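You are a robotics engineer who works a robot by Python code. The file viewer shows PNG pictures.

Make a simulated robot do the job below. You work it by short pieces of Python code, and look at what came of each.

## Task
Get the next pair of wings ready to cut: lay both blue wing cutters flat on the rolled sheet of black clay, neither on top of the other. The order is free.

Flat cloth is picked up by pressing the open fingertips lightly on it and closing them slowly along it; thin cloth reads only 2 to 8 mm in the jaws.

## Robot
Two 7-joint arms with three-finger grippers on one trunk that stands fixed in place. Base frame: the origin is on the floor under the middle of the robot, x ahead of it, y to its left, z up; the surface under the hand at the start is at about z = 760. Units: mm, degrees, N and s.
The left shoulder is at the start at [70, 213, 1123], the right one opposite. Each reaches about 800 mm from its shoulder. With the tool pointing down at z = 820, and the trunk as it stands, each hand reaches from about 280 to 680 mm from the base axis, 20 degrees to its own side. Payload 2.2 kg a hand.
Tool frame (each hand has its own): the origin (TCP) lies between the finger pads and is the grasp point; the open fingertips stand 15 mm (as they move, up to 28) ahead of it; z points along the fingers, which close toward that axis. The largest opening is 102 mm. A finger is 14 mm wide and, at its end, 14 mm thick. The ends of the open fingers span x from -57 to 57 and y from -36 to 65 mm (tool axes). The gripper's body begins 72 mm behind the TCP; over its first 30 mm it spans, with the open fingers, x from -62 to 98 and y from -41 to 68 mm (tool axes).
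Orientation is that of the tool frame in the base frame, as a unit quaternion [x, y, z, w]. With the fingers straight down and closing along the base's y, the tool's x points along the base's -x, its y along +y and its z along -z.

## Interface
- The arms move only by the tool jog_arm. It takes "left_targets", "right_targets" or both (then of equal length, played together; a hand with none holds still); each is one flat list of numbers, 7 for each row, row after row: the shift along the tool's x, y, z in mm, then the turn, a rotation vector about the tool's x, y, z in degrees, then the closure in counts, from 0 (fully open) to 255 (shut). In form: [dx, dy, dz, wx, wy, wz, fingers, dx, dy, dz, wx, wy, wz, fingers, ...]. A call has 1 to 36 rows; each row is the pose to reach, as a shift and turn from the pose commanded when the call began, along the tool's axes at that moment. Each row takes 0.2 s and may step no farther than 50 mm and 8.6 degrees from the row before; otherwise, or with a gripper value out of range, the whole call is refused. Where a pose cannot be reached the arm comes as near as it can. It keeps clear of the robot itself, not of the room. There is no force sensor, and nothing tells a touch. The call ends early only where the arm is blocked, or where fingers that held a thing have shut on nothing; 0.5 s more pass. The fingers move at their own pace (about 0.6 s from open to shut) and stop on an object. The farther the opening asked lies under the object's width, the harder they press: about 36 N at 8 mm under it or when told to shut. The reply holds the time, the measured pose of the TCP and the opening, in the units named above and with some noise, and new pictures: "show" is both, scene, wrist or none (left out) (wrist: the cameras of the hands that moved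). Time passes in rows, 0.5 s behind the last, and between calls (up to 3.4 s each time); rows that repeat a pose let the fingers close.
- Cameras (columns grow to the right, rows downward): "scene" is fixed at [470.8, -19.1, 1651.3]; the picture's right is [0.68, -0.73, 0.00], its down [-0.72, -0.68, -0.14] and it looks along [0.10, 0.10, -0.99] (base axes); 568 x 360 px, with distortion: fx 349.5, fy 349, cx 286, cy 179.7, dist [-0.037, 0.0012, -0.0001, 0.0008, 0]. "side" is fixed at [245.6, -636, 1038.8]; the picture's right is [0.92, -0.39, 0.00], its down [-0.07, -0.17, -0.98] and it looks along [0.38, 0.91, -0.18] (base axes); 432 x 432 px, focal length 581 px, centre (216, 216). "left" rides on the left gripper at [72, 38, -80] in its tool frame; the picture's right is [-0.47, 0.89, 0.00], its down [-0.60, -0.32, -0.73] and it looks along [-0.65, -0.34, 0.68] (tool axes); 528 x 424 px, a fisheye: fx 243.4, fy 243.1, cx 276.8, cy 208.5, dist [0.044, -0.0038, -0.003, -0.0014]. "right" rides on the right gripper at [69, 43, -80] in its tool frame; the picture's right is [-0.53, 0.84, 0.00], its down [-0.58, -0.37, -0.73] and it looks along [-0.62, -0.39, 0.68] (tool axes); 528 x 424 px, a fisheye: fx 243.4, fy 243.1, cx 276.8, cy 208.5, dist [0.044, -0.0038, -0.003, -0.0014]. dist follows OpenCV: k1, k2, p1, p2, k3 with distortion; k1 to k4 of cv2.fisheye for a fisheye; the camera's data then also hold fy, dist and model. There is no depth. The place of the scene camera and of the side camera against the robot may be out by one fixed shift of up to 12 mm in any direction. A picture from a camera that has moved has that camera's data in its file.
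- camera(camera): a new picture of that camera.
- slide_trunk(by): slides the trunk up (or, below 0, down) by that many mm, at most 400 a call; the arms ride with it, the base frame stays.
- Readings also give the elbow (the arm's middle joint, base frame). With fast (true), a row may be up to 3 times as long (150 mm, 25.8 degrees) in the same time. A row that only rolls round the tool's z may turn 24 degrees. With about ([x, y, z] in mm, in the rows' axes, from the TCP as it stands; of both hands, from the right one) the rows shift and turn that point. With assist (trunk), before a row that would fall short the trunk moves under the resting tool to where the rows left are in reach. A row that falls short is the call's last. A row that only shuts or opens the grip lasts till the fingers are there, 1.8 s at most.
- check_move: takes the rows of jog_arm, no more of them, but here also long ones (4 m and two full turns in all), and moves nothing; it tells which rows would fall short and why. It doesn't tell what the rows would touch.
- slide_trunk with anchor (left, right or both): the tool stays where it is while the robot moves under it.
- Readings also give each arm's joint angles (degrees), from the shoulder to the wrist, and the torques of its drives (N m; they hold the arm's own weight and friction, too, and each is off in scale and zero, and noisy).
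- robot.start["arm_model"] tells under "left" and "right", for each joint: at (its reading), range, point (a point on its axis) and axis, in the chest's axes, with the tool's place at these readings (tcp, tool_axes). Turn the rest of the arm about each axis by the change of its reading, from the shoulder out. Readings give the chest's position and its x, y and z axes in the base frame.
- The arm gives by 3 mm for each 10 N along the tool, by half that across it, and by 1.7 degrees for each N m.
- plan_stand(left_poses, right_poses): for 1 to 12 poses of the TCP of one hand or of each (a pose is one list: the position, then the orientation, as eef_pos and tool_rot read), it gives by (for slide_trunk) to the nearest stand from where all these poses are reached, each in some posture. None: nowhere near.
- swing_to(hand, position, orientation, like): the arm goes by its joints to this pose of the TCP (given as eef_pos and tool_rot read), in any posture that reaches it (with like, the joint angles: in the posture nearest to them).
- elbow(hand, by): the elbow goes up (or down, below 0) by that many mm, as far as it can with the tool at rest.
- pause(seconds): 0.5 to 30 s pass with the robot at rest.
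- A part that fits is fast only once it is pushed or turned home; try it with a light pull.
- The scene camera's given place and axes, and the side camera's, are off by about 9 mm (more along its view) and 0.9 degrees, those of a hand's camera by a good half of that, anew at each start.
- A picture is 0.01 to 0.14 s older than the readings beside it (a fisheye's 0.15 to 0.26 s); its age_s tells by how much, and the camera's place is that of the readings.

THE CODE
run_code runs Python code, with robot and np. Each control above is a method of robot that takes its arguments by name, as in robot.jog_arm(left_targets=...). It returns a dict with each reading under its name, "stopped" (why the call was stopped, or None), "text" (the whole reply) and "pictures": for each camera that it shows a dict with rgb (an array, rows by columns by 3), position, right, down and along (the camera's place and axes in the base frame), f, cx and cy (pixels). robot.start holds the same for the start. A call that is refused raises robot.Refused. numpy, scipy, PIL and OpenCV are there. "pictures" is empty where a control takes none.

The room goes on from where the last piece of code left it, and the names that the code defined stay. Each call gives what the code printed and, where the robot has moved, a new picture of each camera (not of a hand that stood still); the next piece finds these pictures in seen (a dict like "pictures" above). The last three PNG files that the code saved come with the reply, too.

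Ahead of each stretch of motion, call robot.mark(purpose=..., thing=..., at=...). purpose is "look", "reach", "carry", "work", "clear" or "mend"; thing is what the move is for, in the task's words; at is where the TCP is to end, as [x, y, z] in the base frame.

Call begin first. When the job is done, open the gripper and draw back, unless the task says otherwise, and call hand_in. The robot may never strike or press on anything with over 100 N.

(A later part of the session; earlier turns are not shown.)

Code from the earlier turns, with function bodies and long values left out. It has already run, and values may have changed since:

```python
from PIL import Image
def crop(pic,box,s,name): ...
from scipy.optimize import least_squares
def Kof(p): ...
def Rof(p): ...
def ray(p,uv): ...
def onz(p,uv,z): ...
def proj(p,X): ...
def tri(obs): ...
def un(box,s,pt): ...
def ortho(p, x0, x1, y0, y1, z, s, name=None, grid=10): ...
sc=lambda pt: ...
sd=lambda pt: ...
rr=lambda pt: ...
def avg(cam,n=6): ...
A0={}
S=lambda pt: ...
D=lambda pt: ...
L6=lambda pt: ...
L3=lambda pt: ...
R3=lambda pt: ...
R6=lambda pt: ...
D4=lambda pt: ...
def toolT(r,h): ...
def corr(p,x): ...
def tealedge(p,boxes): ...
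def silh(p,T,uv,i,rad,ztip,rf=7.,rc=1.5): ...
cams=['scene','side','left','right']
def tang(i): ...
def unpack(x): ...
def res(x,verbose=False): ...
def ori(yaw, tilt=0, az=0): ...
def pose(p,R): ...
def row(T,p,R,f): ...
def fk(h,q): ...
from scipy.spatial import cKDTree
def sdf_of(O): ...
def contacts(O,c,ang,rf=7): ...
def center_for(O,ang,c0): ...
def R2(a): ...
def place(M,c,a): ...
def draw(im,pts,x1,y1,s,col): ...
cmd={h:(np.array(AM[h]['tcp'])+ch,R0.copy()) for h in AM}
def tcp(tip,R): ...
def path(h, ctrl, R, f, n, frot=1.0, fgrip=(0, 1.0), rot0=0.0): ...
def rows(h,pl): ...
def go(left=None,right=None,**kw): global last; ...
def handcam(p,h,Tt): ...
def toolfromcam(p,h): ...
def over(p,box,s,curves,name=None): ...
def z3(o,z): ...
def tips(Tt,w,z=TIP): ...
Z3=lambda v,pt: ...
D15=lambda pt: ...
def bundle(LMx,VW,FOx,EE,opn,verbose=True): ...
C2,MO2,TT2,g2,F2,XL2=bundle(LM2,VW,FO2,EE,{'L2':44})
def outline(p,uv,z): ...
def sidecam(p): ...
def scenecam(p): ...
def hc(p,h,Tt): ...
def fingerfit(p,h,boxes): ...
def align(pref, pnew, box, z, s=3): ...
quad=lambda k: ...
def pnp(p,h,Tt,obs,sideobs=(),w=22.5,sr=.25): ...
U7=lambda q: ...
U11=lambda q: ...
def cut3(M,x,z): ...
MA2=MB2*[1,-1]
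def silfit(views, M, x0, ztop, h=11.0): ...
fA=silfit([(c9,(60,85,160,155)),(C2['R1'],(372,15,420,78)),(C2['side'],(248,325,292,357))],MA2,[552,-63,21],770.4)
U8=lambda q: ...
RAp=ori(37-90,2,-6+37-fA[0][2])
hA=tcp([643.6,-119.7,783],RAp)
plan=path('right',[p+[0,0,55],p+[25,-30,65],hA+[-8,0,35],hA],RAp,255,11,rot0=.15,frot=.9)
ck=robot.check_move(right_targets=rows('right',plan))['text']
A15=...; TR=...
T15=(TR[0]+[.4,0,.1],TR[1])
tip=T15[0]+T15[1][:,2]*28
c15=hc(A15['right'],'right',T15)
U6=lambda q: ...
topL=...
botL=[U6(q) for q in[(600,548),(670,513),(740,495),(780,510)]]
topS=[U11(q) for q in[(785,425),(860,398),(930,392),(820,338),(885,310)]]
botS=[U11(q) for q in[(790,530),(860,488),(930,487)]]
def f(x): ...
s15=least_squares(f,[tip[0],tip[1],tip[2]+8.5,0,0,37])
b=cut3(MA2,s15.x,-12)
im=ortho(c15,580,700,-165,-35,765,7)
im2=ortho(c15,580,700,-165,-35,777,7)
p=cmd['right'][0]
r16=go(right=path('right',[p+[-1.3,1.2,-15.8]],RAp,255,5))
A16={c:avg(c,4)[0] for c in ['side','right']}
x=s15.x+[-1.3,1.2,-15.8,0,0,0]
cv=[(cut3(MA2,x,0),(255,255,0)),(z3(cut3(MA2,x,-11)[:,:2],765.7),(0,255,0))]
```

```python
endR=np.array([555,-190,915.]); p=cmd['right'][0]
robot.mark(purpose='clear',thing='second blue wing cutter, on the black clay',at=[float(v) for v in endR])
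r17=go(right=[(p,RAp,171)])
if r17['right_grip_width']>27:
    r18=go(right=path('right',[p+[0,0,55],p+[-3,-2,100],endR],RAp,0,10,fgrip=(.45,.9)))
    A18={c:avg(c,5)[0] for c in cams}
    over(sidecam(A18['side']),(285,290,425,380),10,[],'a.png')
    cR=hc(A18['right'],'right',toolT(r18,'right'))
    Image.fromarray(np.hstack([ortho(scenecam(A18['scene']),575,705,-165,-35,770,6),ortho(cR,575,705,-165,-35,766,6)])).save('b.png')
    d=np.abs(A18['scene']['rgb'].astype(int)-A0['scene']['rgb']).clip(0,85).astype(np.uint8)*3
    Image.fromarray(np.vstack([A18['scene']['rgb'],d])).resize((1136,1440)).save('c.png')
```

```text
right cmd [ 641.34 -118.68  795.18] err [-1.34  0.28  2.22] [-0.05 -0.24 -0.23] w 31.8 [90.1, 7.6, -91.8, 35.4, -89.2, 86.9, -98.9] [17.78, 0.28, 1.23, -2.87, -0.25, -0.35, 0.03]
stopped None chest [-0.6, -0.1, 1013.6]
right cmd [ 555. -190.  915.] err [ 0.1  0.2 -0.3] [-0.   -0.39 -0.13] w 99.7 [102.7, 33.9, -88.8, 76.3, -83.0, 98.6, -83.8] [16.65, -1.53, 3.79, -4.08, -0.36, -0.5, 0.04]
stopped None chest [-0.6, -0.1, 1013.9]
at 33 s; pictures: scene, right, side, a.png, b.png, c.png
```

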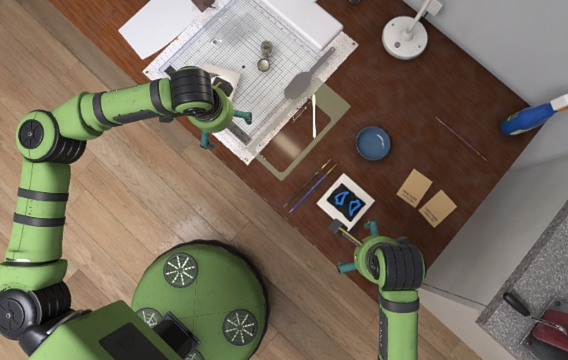

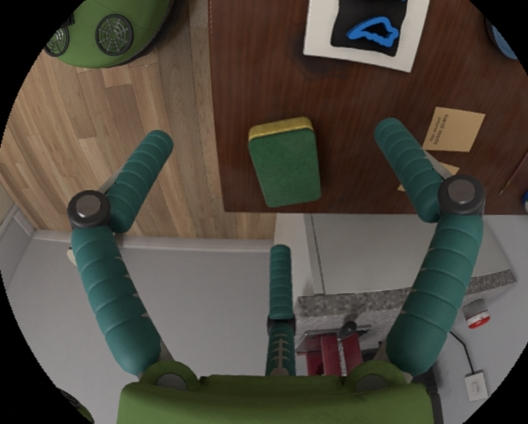

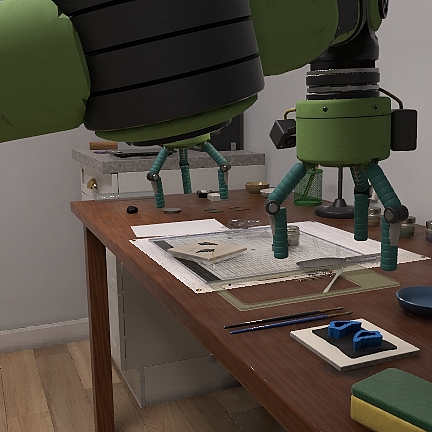

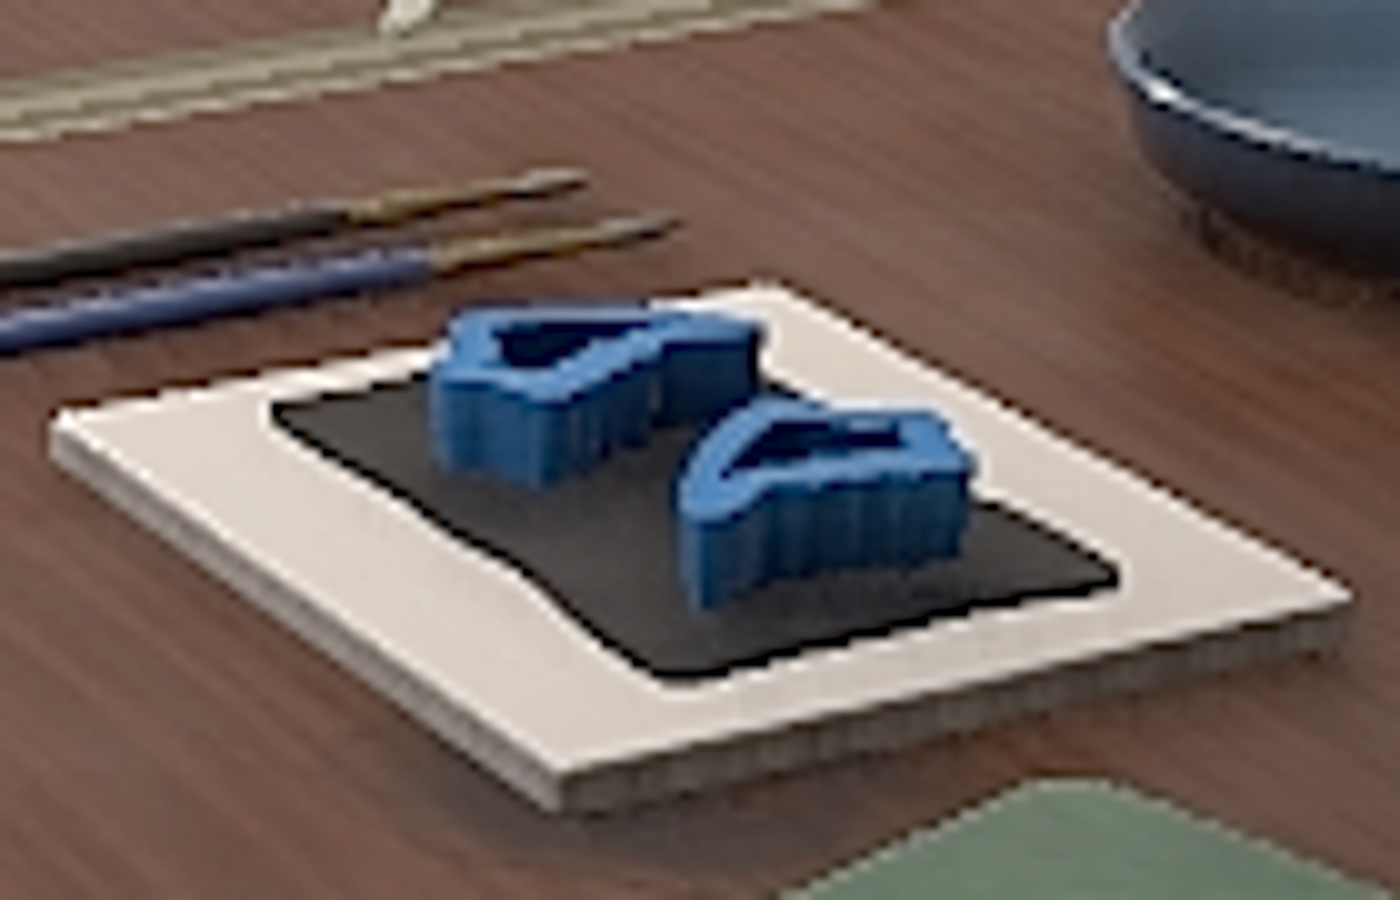

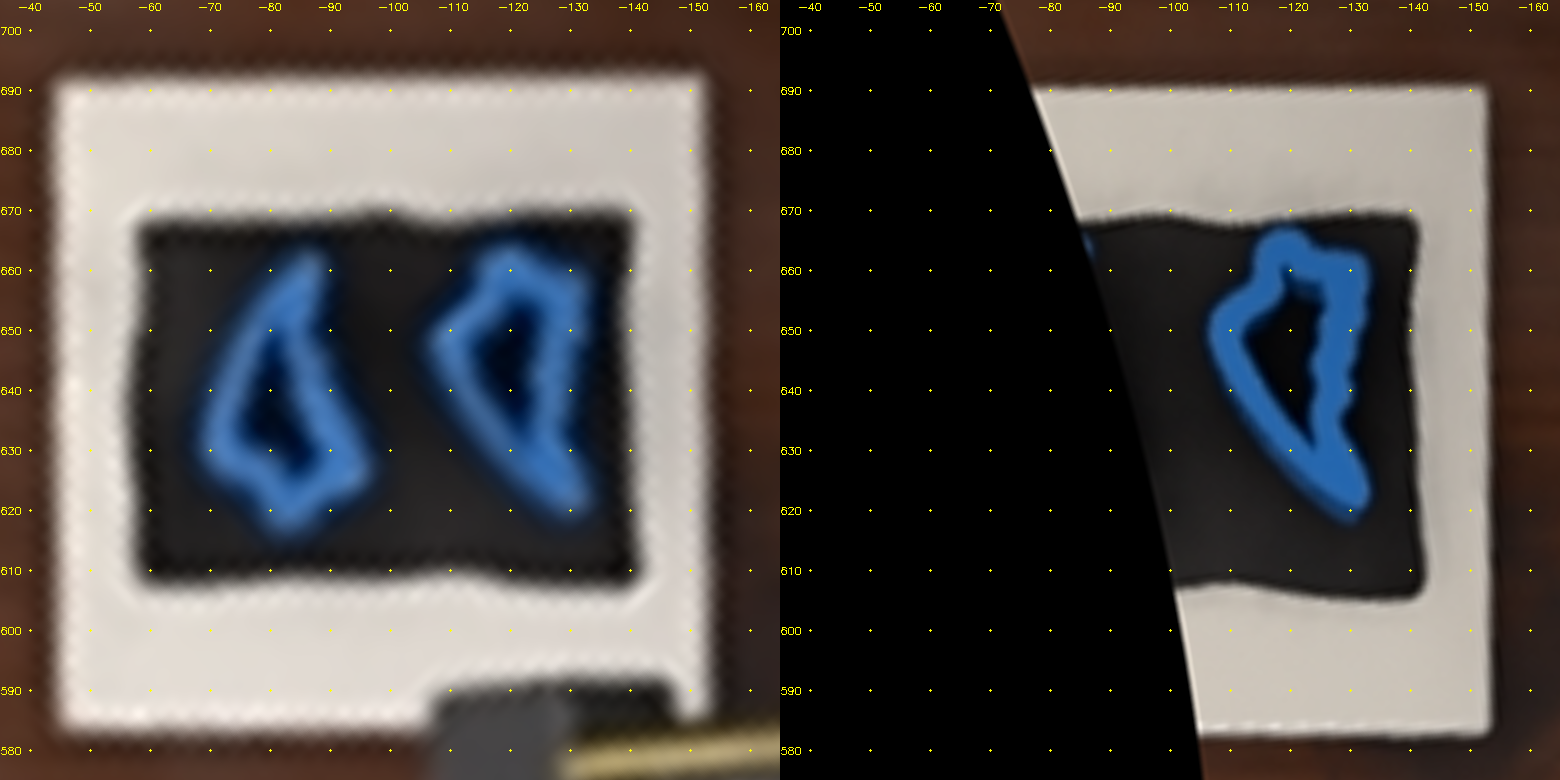

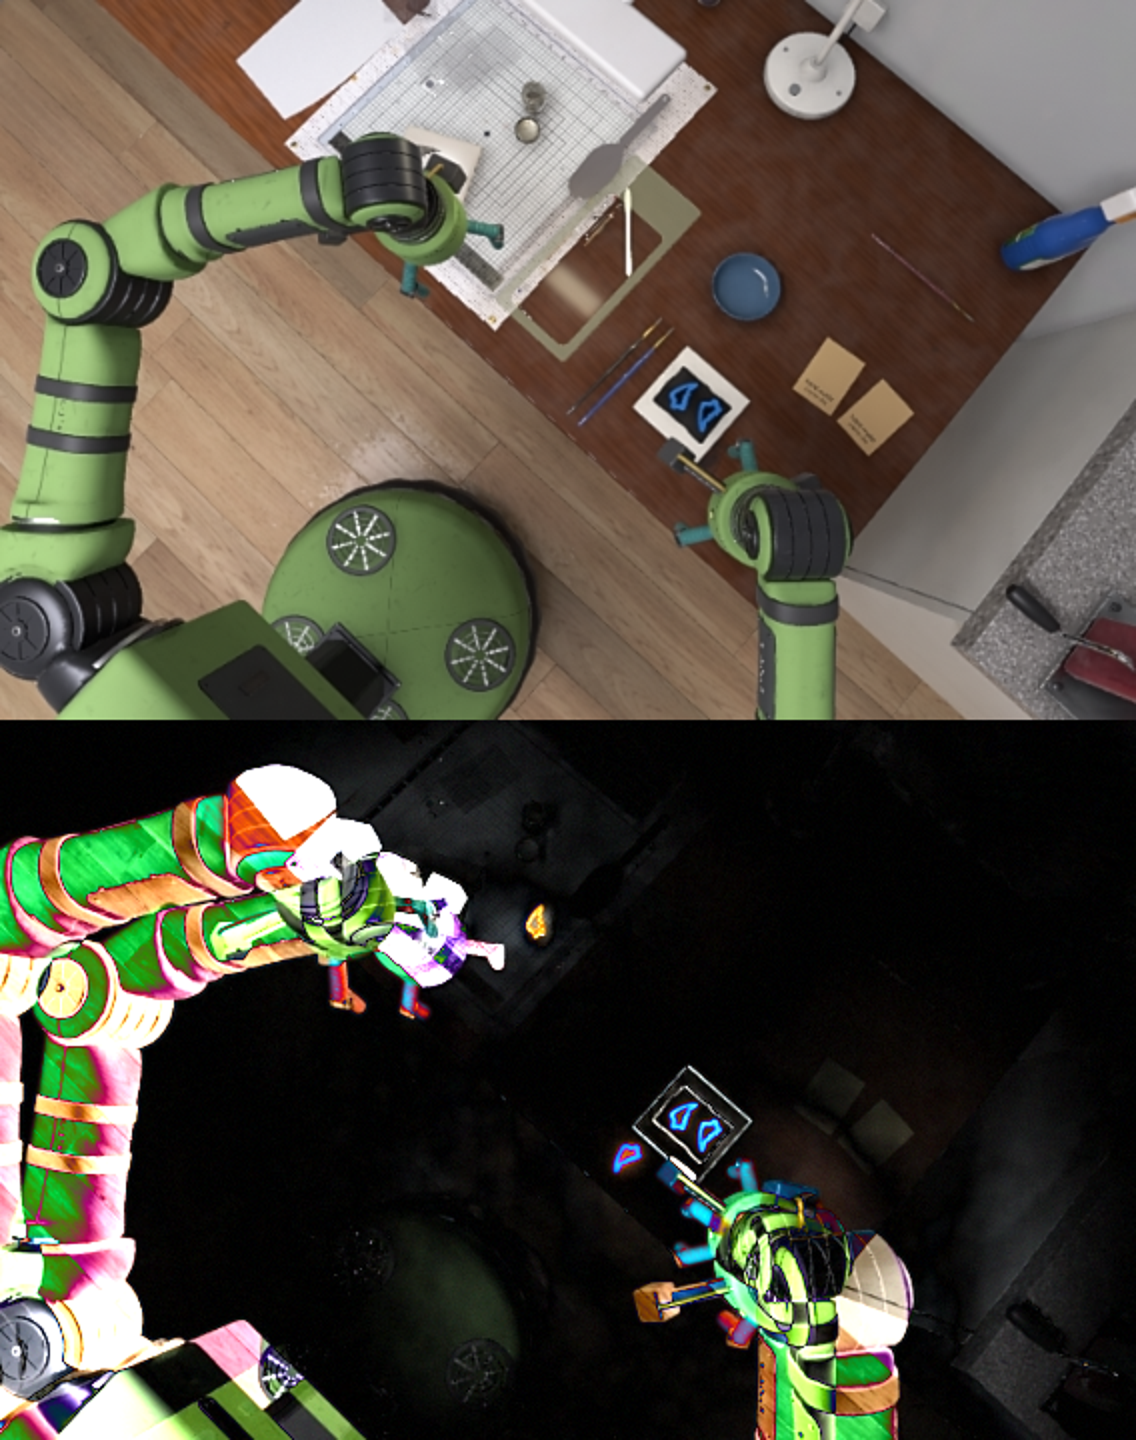

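Request:
hand_in()

```text
Handed in.
```

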